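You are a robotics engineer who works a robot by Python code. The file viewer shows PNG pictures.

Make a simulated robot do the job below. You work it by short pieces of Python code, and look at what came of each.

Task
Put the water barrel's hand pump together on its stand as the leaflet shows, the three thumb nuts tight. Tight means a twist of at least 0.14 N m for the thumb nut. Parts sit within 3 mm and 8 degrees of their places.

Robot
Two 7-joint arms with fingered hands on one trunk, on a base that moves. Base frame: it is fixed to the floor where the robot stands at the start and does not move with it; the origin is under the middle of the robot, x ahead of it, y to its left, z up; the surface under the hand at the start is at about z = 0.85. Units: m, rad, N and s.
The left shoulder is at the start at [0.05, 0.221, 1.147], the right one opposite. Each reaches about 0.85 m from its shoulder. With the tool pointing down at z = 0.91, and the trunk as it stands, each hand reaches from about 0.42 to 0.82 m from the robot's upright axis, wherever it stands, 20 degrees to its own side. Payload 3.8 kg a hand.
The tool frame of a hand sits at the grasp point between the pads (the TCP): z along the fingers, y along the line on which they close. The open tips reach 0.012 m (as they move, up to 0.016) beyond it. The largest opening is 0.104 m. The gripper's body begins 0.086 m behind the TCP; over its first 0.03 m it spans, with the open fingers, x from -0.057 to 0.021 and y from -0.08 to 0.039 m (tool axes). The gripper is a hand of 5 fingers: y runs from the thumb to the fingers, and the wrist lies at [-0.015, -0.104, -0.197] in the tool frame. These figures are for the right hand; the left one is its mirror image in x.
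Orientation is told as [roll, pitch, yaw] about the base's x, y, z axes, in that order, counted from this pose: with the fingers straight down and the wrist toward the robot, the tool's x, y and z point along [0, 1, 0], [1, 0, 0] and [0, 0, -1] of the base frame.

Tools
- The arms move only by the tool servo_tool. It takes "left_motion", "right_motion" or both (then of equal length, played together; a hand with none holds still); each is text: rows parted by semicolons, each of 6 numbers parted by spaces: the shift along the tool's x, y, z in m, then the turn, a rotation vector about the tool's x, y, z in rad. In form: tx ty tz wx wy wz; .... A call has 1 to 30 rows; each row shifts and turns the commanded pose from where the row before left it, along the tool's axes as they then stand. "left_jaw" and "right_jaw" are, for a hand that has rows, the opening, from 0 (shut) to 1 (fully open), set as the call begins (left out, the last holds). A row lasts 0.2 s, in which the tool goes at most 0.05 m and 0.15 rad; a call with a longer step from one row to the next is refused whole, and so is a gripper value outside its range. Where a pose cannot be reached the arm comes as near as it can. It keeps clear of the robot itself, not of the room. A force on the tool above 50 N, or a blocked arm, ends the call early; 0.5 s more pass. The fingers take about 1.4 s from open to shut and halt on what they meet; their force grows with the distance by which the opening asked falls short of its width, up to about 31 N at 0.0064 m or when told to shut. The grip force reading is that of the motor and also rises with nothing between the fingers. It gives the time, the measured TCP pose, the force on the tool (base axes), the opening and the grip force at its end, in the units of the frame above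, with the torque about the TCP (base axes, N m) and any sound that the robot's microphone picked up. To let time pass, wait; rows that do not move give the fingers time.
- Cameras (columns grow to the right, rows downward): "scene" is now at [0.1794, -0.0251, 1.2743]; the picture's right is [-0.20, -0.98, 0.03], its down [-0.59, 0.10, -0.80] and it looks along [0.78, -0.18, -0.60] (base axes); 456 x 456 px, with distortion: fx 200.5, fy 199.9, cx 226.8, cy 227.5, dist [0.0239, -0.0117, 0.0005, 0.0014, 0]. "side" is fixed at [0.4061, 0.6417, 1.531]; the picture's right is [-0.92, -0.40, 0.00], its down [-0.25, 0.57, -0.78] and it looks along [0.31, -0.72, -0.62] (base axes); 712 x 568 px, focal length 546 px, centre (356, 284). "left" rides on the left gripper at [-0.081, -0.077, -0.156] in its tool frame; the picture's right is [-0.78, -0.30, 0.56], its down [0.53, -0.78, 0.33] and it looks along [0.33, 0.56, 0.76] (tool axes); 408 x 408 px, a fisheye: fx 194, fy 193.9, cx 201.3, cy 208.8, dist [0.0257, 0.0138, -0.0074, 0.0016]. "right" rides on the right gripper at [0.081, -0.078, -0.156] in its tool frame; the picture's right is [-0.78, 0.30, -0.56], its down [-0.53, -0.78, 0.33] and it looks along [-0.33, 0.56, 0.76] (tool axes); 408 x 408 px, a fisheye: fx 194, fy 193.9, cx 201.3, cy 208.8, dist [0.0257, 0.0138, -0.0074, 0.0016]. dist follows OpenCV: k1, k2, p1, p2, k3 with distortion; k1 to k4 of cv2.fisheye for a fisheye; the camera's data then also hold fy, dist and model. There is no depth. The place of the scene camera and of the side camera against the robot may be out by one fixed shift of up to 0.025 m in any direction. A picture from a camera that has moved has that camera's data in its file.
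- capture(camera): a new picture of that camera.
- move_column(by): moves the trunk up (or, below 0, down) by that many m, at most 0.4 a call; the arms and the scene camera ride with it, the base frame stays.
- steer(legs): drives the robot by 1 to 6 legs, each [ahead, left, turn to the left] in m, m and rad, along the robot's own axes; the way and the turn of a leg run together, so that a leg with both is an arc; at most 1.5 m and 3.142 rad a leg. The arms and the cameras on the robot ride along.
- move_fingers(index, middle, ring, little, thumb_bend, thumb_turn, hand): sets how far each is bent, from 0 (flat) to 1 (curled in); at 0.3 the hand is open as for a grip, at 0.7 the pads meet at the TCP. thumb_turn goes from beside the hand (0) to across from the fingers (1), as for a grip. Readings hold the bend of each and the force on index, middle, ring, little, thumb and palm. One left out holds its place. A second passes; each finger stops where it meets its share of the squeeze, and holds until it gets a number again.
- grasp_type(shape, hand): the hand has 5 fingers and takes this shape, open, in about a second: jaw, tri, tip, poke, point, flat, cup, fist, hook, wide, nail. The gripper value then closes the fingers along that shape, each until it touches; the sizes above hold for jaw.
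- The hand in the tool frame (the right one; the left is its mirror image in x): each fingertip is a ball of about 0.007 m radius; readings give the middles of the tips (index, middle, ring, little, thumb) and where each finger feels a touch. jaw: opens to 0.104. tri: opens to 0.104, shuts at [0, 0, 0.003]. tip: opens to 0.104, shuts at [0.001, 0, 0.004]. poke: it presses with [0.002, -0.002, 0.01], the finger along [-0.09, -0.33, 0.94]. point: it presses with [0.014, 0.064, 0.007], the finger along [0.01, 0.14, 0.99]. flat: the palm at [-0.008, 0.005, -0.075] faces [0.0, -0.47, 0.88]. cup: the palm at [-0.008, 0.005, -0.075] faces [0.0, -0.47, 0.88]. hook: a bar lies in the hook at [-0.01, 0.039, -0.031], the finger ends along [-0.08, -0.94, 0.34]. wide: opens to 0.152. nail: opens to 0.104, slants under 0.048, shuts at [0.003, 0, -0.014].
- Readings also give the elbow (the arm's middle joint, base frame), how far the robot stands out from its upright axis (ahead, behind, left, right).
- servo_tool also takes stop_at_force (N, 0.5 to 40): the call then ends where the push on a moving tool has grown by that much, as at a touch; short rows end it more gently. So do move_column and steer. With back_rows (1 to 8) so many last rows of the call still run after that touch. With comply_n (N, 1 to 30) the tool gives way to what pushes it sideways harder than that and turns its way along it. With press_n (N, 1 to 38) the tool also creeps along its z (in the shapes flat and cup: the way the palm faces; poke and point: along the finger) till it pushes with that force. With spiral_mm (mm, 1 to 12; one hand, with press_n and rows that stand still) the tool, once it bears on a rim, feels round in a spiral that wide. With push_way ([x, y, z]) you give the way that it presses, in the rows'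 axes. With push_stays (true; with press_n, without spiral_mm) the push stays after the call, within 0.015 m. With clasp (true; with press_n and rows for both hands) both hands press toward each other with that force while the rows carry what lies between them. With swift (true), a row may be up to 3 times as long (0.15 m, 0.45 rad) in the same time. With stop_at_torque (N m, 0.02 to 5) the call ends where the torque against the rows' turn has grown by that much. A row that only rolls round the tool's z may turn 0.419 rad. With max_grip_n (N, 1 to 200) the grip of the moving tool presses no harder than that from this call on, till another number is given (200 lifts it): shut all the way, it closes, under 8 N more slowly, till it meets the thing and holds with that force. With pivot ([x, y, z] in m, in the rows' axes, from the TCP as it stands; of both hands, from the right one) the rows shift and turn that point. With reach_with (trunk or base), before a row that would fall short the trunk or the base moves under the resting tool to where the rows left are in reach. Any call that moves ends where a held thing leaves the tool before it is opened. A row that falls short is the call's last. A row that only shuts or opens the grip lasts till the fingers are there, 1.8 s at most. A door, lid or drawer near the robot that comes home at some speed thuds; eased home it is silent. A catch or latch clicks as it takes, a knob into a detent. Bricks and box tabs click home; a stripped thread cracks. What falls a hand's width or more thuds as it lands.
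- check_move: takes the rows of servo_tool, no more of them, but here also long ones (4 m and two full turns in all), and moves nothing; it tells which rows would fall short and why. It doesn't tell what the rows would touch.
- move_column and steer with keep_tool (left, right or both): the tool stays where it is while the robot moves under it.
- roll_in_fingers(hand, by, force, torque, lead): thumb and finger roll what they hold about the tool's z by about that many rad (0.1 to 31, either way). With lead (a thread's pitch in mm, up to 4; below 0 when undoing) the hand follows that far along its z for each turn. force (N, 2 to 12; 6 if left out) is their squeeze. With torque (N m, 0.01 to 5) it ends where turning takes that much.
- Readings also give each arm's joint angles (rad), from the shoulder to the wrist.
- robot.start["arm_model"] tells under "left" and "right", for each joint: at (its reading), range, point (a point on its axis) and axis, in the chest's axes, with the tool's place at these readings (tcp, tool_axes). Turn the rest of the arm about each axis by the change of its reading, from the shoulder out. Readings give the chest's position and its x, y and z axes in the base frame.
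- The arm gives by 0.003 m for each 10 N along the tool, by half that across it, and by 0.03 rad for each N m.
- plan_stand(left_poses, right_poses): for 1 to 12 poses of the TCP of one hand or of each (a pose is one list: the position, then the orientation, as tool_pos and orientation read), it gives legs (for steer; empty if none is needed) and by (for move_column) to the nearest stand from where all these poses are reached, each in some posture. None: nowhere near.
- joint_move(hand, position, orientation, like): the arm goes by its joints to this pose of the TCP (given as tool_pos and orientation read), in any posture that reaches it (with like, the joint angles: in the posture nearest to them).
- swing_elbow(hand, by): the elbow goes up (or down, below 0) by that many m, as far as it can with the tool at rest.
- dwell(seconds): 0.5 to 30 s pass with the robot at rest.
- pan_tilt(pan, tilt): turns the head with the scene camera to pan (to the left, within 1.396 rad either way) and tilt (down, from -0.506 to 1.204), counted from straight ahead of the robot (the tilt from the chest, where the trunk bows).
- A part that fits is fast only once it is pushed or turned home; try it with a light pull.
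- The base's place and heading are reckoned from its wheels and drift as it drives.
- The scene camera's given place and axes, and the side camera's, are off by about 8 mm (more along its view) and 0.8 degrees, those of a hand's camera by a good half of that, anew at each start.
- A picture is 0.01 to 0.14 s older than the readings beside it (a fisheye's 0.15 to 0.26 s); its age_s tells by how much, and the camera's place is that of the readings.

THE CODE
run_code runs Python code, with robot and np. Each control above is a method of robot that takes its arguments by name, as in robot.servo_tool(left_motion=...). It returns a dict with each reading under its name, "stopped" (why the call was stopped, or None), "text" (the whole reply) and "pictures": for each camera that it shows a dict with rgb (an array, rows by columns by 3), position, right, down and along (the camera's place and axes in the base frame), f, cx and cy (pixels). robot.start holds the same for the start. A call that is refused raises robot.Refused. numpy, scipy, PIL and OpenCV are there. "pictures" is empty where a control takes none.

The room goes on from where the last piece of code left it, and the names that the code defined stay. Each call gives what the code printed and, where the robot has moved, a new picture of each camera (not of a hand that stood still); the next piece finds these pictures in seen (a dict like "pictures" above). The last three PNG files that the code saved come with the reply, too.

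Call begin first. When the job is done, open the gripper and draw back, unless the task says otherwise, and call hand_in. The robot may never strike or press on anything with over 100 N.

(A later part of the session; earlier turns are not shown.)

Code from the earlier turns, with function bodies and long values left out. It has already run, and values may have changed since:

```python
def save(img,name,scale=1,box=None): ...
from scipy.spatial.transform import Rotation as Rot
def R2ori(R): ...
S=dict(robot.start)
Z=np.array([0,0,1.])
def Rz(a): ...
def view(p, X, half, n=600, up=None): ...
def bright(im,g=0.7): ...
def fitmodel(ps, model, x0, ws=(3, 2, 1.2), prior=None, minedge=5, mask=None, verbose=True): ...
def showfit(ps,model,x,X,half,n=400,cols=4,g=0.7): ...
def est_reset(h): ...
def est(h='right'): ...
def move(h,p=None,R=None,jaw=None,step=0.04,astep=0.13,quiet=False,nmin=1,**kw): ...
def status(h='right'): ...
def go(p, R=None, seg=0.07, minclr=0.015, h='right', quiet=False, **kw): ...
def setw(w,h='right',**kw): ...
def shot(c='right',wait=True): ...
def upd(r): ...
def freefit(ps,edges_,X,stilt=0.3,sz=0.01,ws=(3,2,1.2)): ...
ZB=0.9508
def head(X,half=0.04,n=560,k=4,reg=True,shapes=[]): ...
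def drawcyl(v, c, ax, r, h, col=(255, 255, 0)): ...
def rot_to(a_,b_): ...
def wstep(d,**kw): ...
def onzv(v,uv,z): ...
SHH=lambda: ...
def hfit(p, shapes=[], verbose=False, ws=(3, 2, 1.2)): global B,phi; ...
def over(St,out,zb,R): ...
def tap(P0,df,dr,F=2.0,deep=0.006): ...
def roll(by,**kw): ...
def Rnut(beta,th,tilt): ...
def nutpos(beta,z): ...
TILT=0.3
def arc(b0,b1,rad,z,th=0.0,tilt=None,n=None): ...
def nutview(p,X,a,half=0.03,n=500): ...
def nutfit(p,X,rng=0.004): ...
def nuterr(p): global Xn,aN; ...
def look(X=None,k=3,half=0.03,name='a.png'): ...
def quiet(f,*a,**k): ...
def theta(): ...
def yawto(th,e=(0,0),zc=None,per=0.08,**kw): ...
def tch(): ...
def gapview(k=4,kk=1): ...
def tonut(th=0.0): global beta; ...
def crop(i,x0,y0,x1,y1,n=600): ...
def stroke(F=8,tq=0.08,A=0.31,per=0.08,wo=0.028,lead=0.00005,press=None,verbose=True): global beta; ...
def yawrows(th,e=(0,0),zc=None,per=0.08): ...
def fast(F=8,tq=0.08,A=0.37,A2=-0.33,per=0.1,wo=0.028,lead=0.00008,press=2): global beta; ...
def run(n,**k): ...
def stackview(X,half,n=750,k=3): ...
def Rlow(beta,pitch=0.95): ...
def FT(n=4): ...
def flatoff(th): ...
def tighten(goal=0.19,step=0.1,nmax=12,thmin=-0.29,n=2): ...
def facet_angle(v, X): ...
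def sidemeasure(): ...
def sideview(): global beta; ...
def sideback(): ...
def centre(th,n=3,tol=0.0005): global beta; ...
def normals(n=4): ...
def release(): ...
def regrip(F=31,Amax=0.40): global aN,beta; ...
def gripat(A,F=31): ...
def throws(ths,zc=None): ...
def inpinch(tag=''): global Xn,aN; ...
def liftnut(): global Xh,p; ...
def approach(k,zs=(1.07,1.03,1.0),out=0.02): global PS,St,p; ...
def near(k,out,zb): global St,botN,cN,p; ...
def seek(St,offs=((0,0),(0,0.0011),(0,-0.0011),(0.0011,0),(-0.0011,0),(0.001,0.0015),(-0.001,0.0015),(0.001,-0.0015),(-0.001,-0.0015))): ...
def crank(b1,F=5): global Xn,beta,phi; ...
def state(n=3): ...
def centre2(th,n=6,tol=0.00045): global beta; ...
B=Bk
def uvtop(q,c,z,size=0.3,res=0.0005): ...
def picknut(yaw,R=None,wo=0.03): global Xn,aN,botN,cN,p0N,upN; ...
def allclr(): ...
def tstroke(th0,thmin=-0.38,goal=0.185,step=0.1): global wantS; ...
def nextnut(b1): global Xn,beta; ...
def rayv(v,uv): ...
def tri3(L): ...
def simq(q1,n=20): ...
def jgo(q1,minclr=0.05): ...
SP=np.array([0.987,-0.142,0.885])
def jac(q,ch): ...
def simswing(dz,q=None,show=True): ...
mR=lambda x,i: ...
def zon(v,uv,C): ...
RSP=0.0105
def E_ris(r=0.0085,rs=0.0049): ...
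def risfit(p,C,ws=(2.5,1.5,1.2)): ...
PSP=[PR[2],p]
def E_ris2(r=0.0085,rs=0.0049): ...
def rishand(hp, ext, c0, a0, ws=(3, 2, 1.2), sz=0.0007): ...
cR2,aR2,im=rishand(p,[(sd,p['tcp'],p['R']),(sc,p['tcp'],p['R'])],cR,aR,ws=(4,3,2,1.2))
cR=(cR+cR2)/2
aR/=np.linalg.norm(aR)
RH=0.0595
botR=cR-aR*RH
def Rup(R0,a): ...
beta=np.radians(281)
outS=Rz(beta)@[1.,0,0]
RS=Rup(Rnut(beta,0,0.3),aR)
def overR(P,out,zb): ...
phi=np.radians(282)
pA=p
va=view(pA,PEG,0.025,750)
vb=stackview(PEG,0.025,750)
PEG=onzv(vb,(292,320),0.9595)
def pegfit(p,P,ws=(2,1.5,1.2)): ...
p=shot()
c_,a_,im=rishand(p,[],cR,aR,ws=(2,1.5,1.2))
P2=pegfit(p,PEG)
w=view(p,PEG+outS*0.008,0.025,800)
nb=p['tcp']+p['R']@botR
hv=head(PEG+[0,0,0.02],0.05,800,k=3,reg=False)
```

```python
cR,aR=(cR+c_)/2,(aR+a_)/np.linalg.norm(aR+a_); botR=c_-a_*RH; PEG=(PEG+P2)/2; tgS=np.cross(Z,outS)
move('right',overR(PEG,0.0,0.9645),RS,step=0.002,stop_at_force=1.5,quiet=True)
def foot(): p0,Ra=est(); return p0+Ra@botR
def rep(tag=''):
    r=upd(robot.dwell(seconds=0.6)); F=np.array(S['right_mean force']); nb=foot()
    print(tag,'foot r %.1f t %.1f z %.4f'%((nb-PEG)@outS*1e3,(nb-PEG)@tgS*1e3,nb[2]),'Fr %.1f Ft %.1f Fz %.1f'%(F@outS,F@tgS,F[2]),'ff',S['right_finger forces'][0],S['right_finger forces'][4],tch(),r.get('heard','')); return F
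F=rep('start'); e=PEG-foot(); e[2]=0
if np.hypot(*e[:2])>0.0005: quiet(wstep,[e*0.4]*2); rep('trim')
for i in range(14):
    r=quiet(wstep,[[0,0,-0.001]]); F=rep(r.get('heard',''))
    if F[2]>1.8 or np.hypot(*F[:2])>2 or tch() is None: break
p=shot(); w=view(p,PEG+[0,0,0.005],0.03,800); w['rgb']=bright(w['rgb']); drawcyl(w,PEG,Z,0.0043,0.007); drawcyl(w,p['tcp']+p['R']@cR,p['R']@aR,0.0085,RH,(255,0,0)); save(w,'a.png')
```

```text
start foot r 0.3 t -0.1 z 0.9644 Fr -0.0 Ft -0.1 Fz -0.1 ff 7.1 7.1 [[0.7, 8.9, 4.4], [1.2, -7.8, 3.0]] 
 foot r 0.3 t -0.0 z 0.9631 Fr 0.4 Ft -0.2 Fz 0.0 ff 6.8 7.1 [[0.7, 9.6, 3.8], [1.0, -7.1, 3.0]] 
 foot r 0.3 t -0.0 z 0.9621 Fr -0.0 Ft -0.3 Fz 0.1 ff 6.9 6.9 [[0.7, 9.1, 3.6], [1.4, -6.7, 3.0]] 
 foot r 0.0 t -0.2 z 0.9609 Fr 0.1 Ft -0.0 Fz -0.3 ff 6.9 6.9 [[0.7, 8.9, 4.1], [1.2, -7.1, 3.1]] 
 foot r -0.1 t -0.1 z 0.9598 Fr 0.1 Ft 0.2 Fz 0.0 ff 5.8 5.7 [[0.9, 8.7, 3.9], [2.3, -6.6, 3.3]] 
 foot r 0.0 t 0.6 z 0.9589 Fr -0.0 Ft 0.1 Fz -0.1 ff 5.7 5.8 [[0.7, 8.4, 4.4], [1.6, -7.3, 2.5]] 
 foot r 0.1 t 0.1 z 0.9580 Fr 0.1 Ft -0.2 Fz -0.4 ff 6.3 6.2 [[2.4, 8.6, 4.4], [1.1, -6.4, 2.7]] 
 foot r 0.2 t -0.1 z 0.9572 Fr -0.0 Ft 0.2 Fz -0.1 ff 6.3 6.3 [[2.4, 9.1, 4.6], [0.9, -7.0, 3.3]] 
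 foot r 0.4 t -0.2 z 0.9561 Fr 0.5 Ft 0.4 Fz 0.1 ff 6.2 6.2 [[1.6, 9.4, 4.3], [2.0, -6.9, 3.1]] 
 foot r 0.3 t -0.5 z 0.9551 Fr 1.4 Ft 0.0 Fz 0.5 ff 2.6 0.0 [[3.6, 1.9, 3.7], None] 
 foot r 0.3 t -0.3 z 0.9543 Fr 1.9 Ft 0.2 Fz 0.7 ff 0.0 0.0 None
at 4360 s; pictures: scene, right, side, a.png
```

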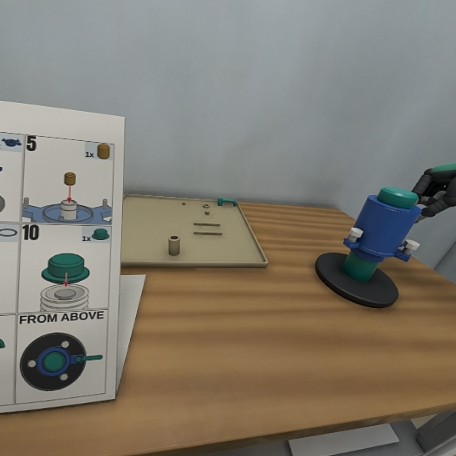

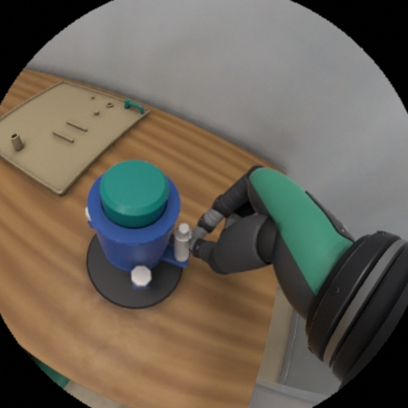

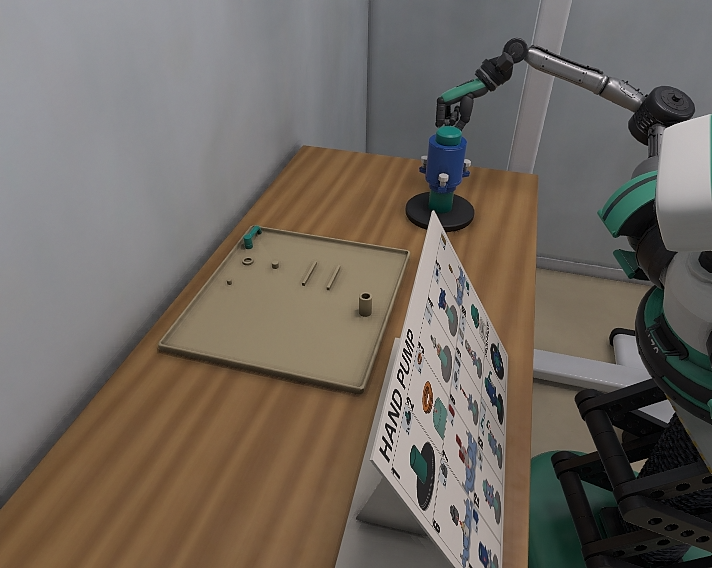

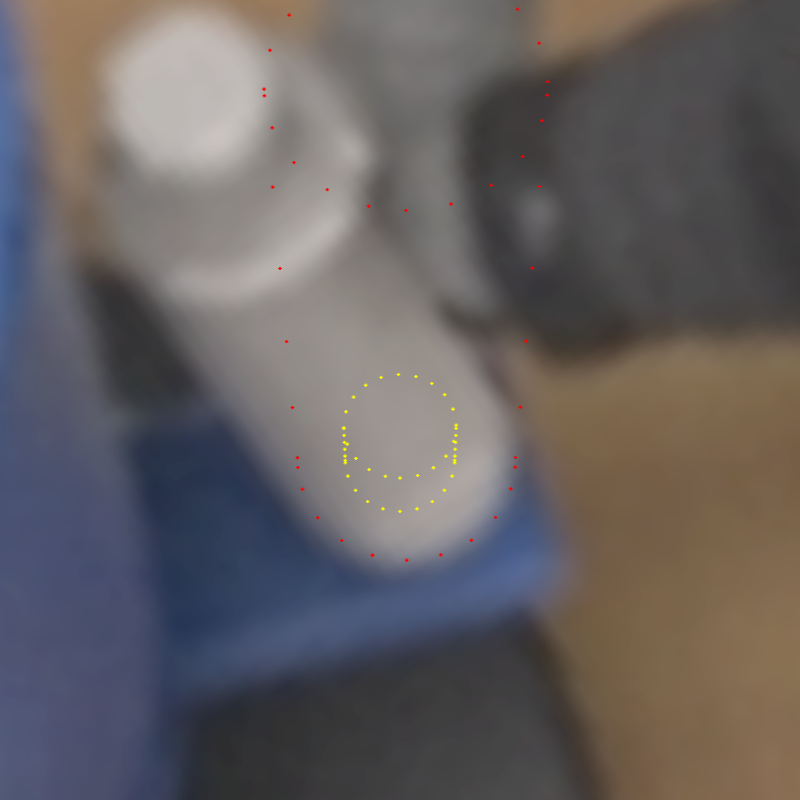

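```python
r=setw(0.024,max_grip_n=3); F=rep('open')
p=shot(); w=view(p,PEG+[0,0,0.02],0.045,800); w['rgb']=bright(w['rgb']); drawcyl(w,PEG,Z,0.0043,0.007); drawcyl(w,PEG+[0,0,RH-0.004],Z,0.0085,RH,(255,0,0))
sd=shot('side',False); save(np.hstack([w['rgb'],bright(view(sd,B+[0,0,0.02],0.12,800)['rgb'])]),'a.png')
```

```text
open foot r 0.1 t -0.5 z 0.9543 Fr -0.2 Ft -0.0 Fz -0.2 ff 0.0 0.1 None
at 4362 s; pictures: scene, right, side, a.png
```

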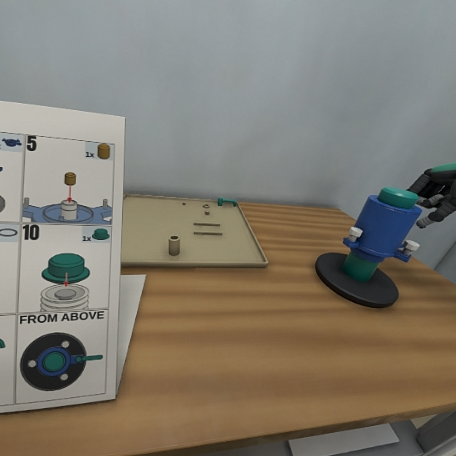

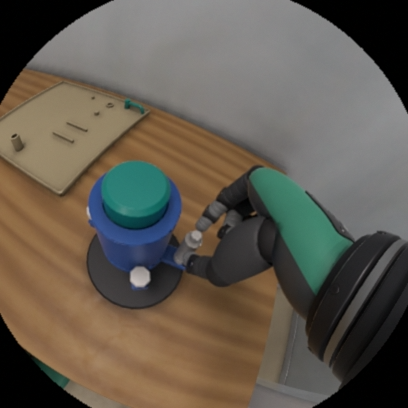

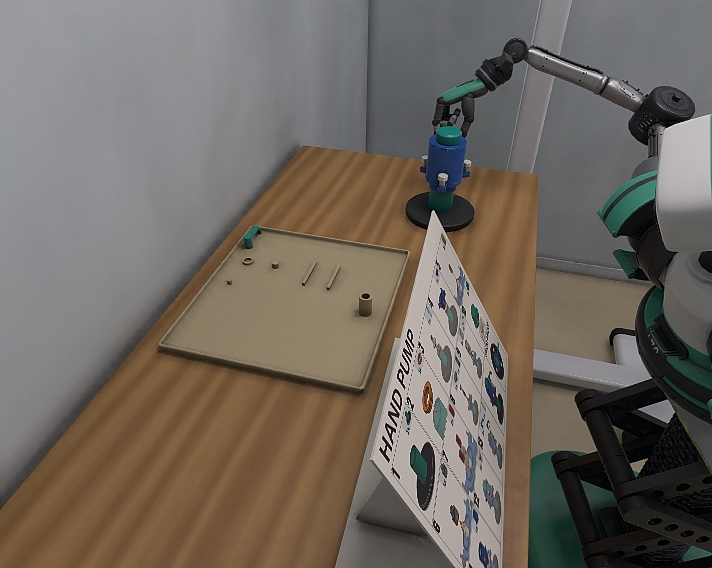

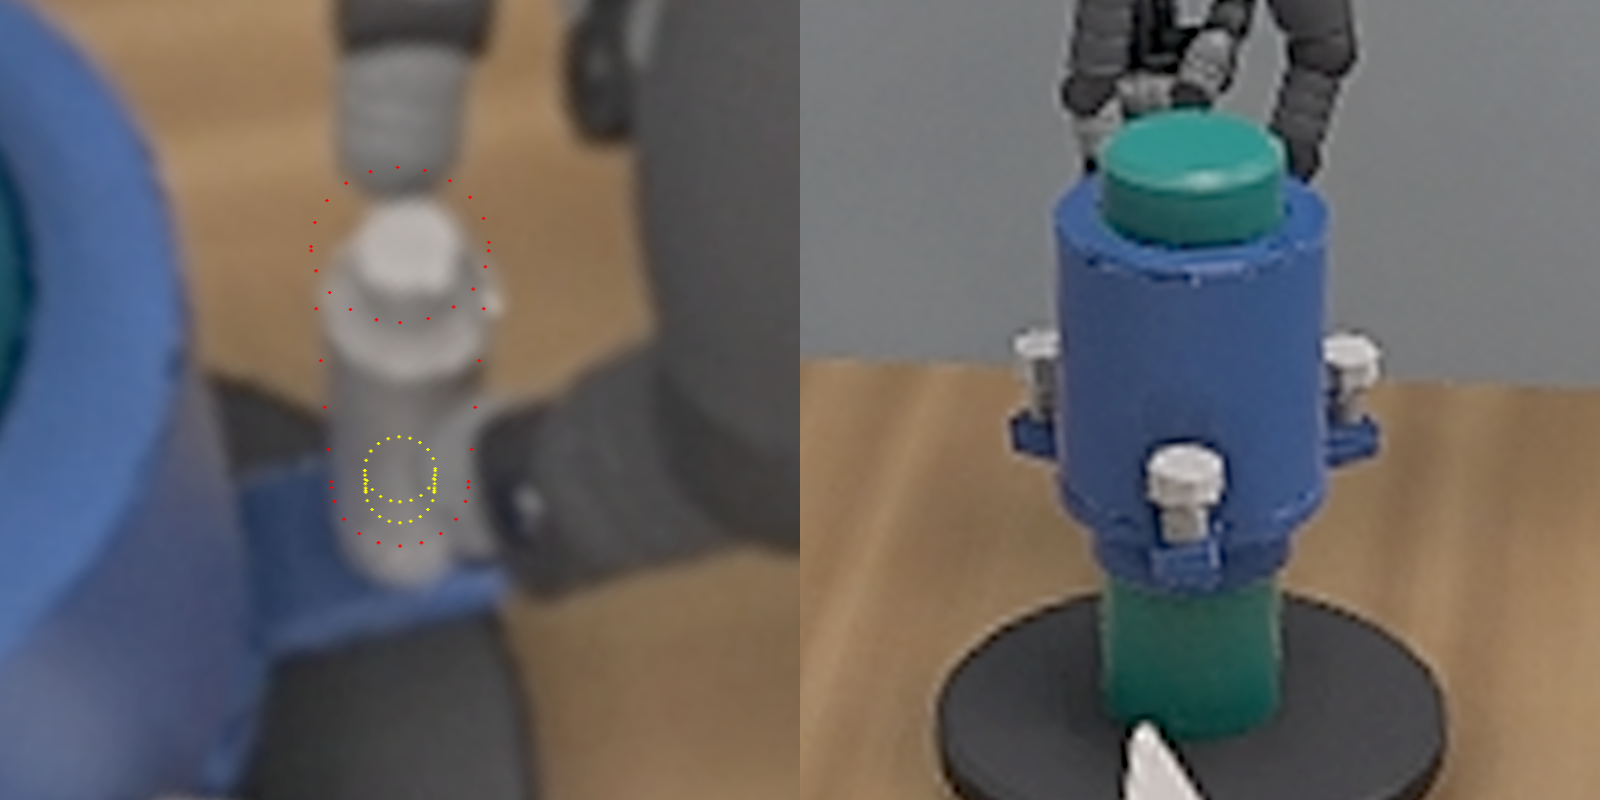

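```python
quiet(setw,0.04); r=wstep([outS*0.005]*8,stop_at_force=1.5); print(r['stopped'])
PR2=[shot()]
o=outS; go(np.r_[B[:2],0.985]+o*0.135,Rnut(beta,0,TILT),quiet=True,stop_at_force=3); PR2.append(shot()); go(np.r_[B[:2],0.915]+o*0.155,Rnut(beta,0,0.1),stop_at_force=3)
PR2.append(shot()); vb=stackview(PEG+[0,0,0.025],0.05,900); vc=stackview(PEG,0.022,900)
save(np.hstack([vb['rgb'],vc['rgb']]),'a.png')
```

```text
None
at [ 0.6889 -0.6053  0.9155] [0.099 0.002 0.194] clr ('pole', 15, 0.033) q [1.323, 2.091, -1.016, 1.527, 2.105, -1.026, -0.278]
elev 44.18178517323319
elev 51.0070519261239
at 4378 s; pictures: scene, right, side, a.png
```

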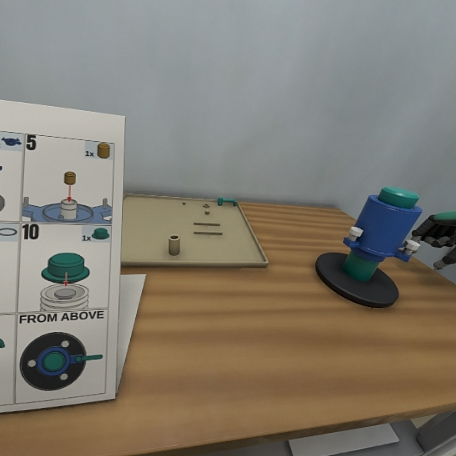

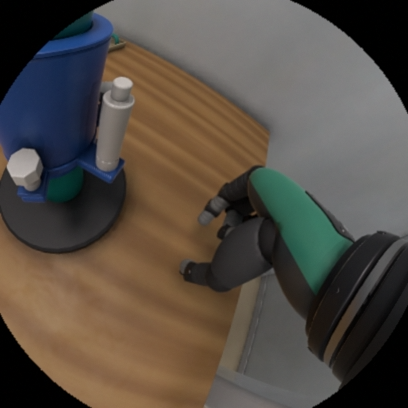

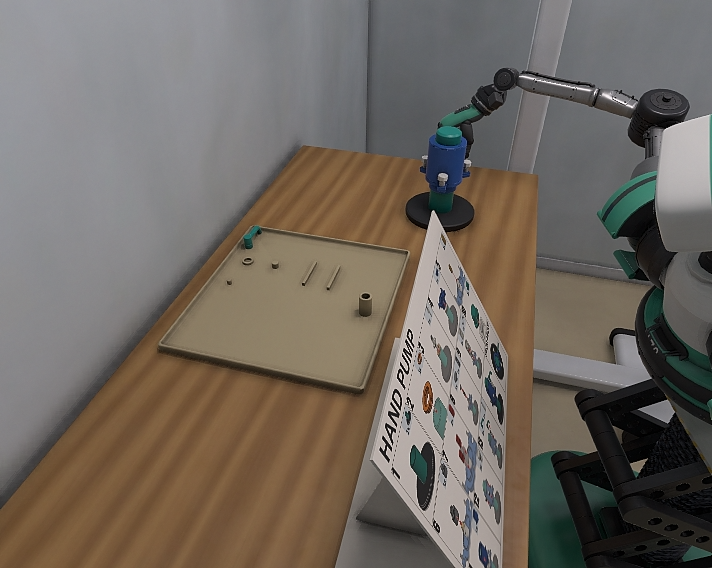

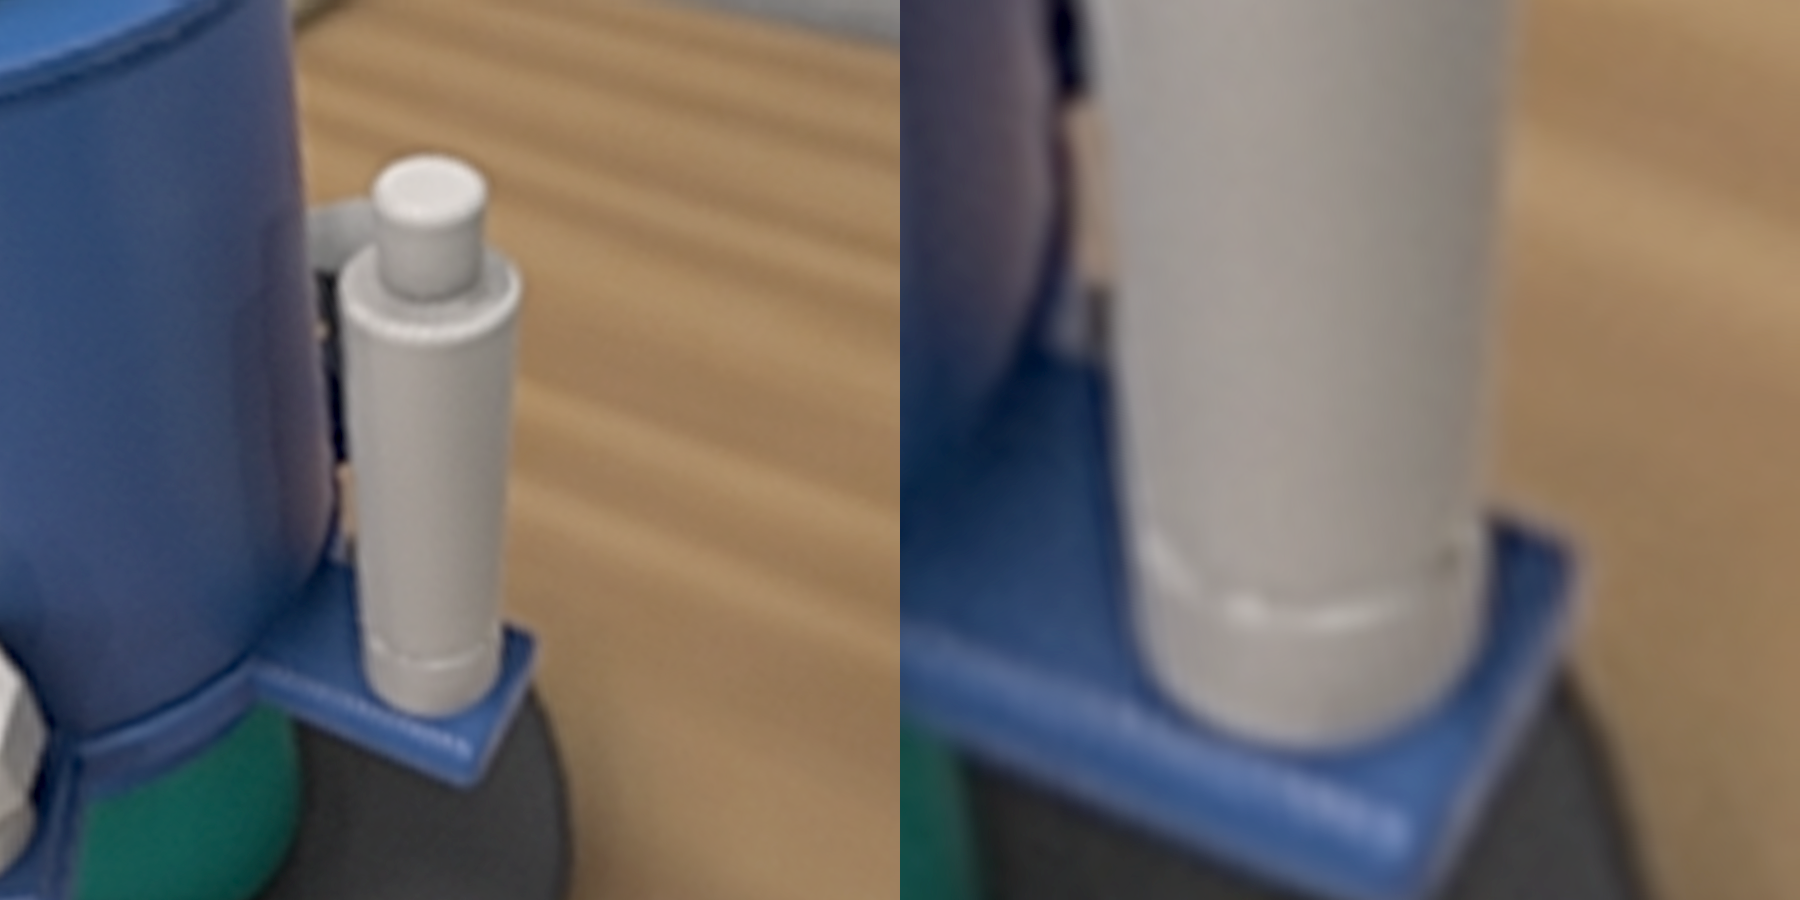

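```python
def E_ris3(r=0.0085,rs=0.0049):
    return [('s',-RH+0.012,-0.003,r,1,0,10),('s',-RH+0.012,-0.003,r,-1,0,10),('c',RSP-0.0004,rs-0.0001,100,260,-1,9),('s',0.005,RSP-0.001,rs,1,0,3),('s',0.005,RSP-0.001,rs,-1,0,3),('c',-0.0006,r-0.0002,85,125,0,3),('c',-0.0006,r-0.0002,235,275,0,3),('c',-RH+0.0004,r-0.0002,-75,75,-1,11)]
X0=np.r_[0.672,-0.506,1.011]
xr,mr=freefit(PR2,E_ris3(),X0,stilt=0.1,sz=0.005,ws=(5,3,2,1.2)); save(showfit(PR2,mr,xr,xr[:3]-[0,0,0.025],0.05,600),'a.png')
ax=Rot.from_rotvec([xr[3],xr[4],0]).apply(Z); print('shoulder',xr[:3],'foot',xr[:3]-ax*RH,'top',xr[:3]+ax*RSP,'axis',ax)
```

```text
fit [ 0.6728 -0.5049  1.0097 -0.0068  0.011 ] n 140 med 0.32
shoulder [ 0.6728 -0.5049  1.0097] foot [ 0.6722 -0.5053  0.9502] top [ 0.6729 -0.5048  1.0202] axis [0.011  0.0068 0.9999]
at 4378 s; pictures: a.png
```

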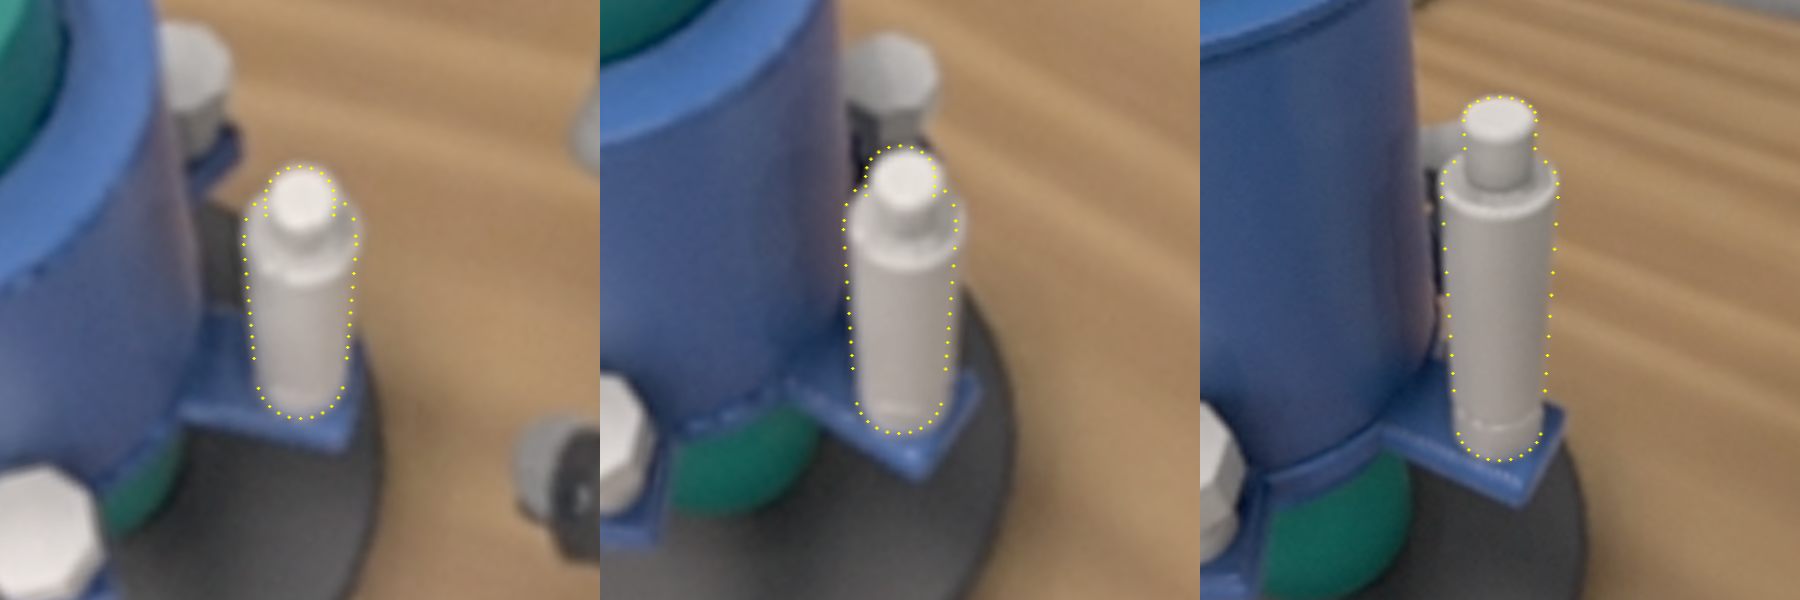

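```python
RT=xr[:3]+ax*RSP; B=np.r_[0.6605,-0.447,ZB]; beta=np.arctan2(*(RT-B)[1::-1])%(2*np.pi); print(np.degrees(beta)); outS=Rz(beta)@[1.,0,0]; tgS=np.cross(Z,outS); o=outS
go(np.r_[B[:2],0.99]+o*0.14,Rnut(beta,0,TILT),quiet=True,stop_at_force=3); go(np.r_[B[:2],1.06]+o*0.115,Rnut(beta,0,TILT),stop_at_force=3)
r=upd(robot.grasp_type(shape='poke',hand='right')); est_reset('right'); print(S['right_fingertips'],S['right_width'])
tipI=np.array(S['right_fingertips'][0]); RP=Rnut(beta,0,TILT)
go(RT+[0,0,0.007+0.02]-RP@tipI,RP,stop_at_force=2)
p=shot(); w=view(p,RT,0.035,800); w['rgb']=bright(w['rgb']); drawcyl(w,RT,Z,0.0049,RSP); drawcyl(w,RT-[0,0,RSP],Z,0.0085,RH); save(w,'a.png')
```

```text
282.12913273872044
at [ 0.683  -0.5609  1.0634] [ 0.302 -0.001  0.211] clr ('pole', 15, 0.042) q [1.134, 1.969, -0.436, 1.274, 2.138, -1.456, -0.103]
[[0.0024, 0.0041, 0.0046], [-0.0087, -0.0028, -0.042], [-0.0245, -0.0069, -0.0497], [-0.0381, -0.0095, -0.0563], [0.0116, 0.0012, -0.0366]] 0.0
at [ 0.6698 -0.5088  1.0516] [ 0.302 -0.002  0.21 ] clr ('pole', 15, 0.094) q [1.25, 2.035, -0.564, 1.527, 2.154, -1.346, 0.04]
at 4391 s; pictures: scene, right, side, a.png
```

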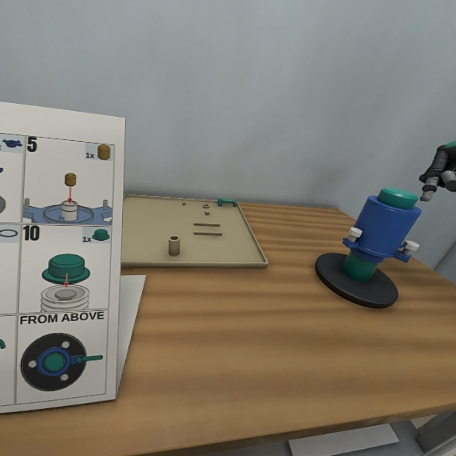

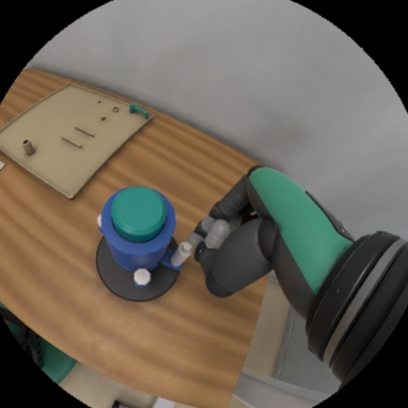

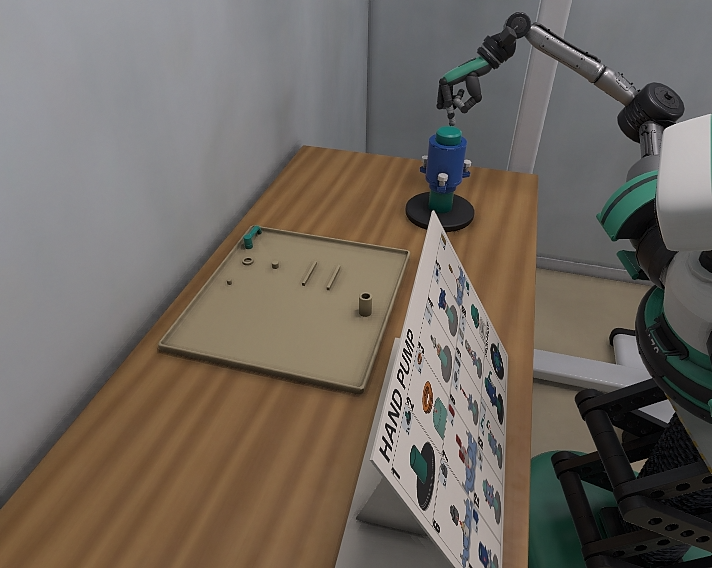

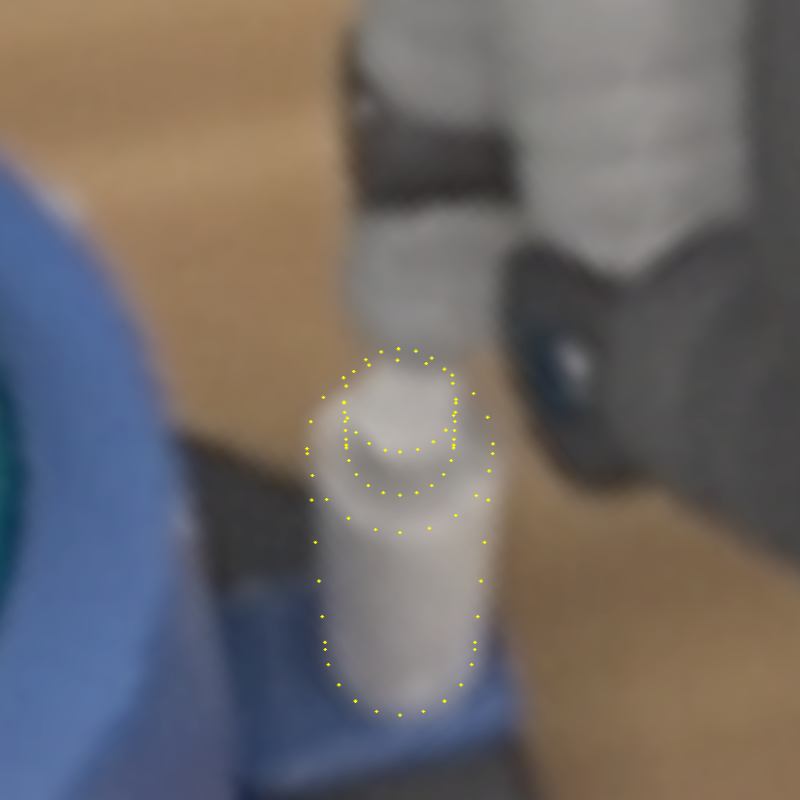

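```python
def tipw(): p0,Ra=est(); return p0+Ra@np.array(S['right_fingertips'][0])
def prep(X,tag=''):
    r=upd(robot.dwell(seconds=0.5)); F=np.array(S['right_mean force']); t=tipw(); T=S.get('right_touch')
    print(tag,'tip r %.1f t %.1f gap %.1f'%((t-X)@outS*1e3,(t-X)@tgS*1e3,(t[2]-0.007-X[2])*1e3),'Fr %.1f Ft %.1f Fz %.1f'%(F@outS,F@tgS,F[2]),'ff',S['right_finger forces'][0],None if not T or T[0] is None else np.round(est()[1]@(np.array(T[0])-S['right_fingertips'][0])*1e3,1),r.get('heard','')); return F
def presson(X,Fmax=7,maxdown=0.007,step=0.0008):
    z0=None
    for i in range(22):
        r=quiet(wstep,[[0,0,-step]]); F=prep(X,'HEARD '+r['heard'] if r.get('heard') else '')
        if z0 is None and F[2]>0.7: z0=tipw()[2]
        if r.get('heard') or F[2]>Fmax or np.hypot(*F[:2])>3 or (z0 and z0-tipw()[2]>maxdown) or tipw()[2]-0.007<X[2]-0.009: break
move('right',RT+[0,0,0.007+0.003]-outS*0.0005-RP@tipI,RP,step=0.003,stop_at_force=1.5,quiet=True); prep(RT)
presson(RT)
p=shot(); w=view(p,RT,0.045,800); w['rgb']=bright(w['rgb']); drawcyl(w,RT-[0,0,RSP],Z,0.0085,RH); hv=head(B+[0,0,0.02],0.12,800,k=1,reg=False); save(np.hstack([w['rgb'],bright(hv['rgb'])]),'a.png')
```

```text
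tip r -0.6 t -5.1 gap 3.8 Fr -0.0 Ft 0.4 Fz -0.1 ff 0.1 None 
 tip r -0.6 t -5.1 gap 3.0 Fr -0.0 Ft -0.4 Fz -0.6 ff 0.0 None 
 tip r 0.7 t -3.8 gap 1.4 Fr -0.1 Ft 0.1 Fz 0.8 ff 0.7 [ 3.5 -1.7 -9.1] 
 tip r -0.9 t -4.7 gap 1.1 Fr -0.1 Ft 0.0 Fz 0.5 ff 0.9 [ 2.1 -3.3 -8.2] 
 tip r 0.2 t -3.1 gap 0.3 Fr 0.8 Ft -0.1 Fz 2.7 ff 2.6 [ 2.  -2.8 -9. ] 
 tip r 0.2 t -3.1 gap -0.5 Fr 0.3 Ft -0.4 Fz 2.5 ff 2.6 [ 1.5 -1.8 -8.1] 
HEARD snap tip r 0.4 t -3.0 gap -1.2 Fr 1.6 Ft -0.2 Fz 4.3 ff 4.2 [ 1.9 -1.9 -9. ]
at 4401 s; pictures: scene, right, side, a.png
```

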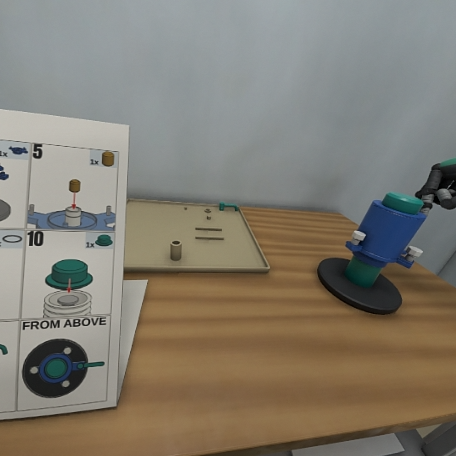

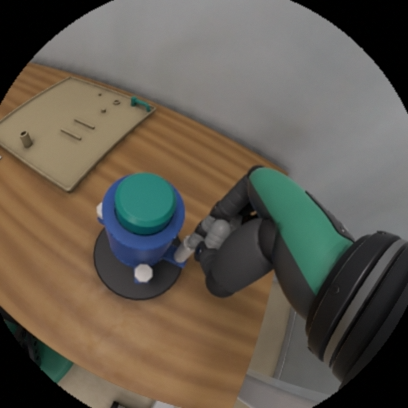

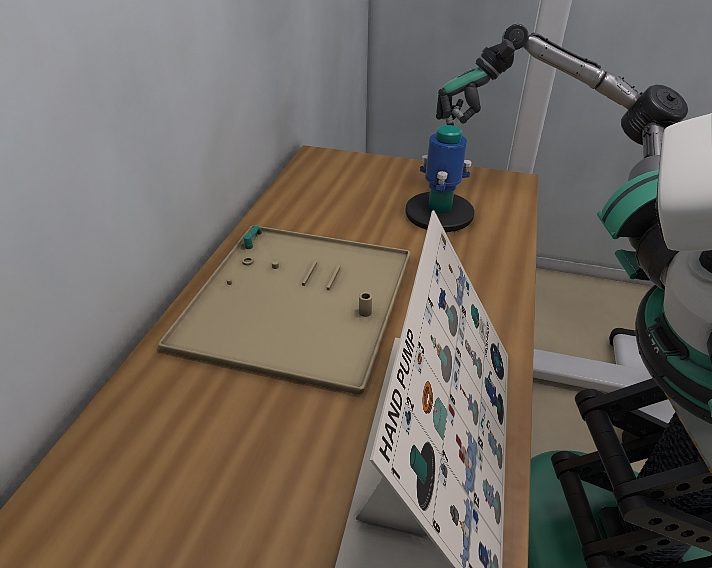

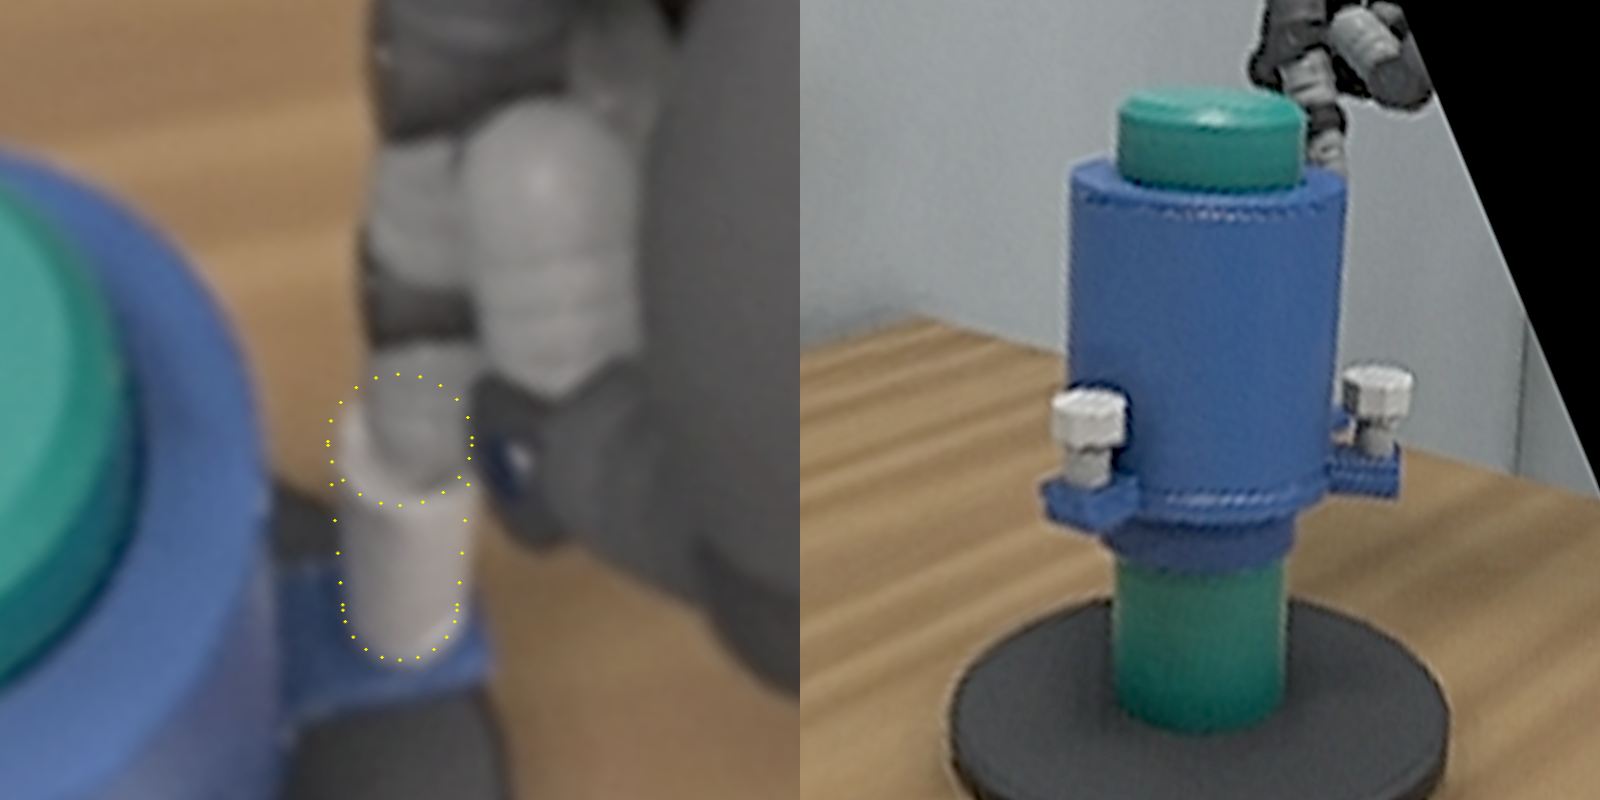

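```python
r=wstep([[0,0,0.002]]*6); go(np.r_[B[:2],1.07]+outS*0.10,Rnut(beta,0,TILT),stop_at_force=3)
ims=[]
for q in PSP:
    w=view(q,SP+[0.004,-0.025,-0.01],0.05,600); w['rgb']=bright(w['rgb']); drawcyl(w,SP,Z,0.009,0.028); ims.append(w['rgb']); print(q['tcp'])
sd=shot('side',False); w=view(sd,SP+[0.004,-0.025,-0.01],0.05,600); w['rgb']=bright(w['rgb']); drawcyl(w,SP,Z,0.009,0.028); ims.append(w['rgb'])
hv=head(SP+[0.004,-0.025,-0.01],0.05,600,k=5,reg=False); hv['rgb']=bright(hv['rgb']); drawcyl(hv,SP,Z,0.009,0.028); ims.append(hv['rgb'])
save(np.vstack([np.hstack(ims[:3]),np.hstack(ims[3:6])]),'a.png')
```

```text
at [ 0.683  -0.5456  1.0659] [0.3   0.003 0.214] clr ('pole', 15, 0.063) q [1.121, 1.972, -0.412, 1.314, 2.136, -1.449, -0.065]
[ 0.9244 -0.0452  0.9599]
[ 0.9555 -0.0213  0.9168]
[ 0.9099 -0.0031  0.9859]
[ 0.9552 -0.0217  0.91  ]
at 4413 s; pictures: scene, right, side, a.png
```

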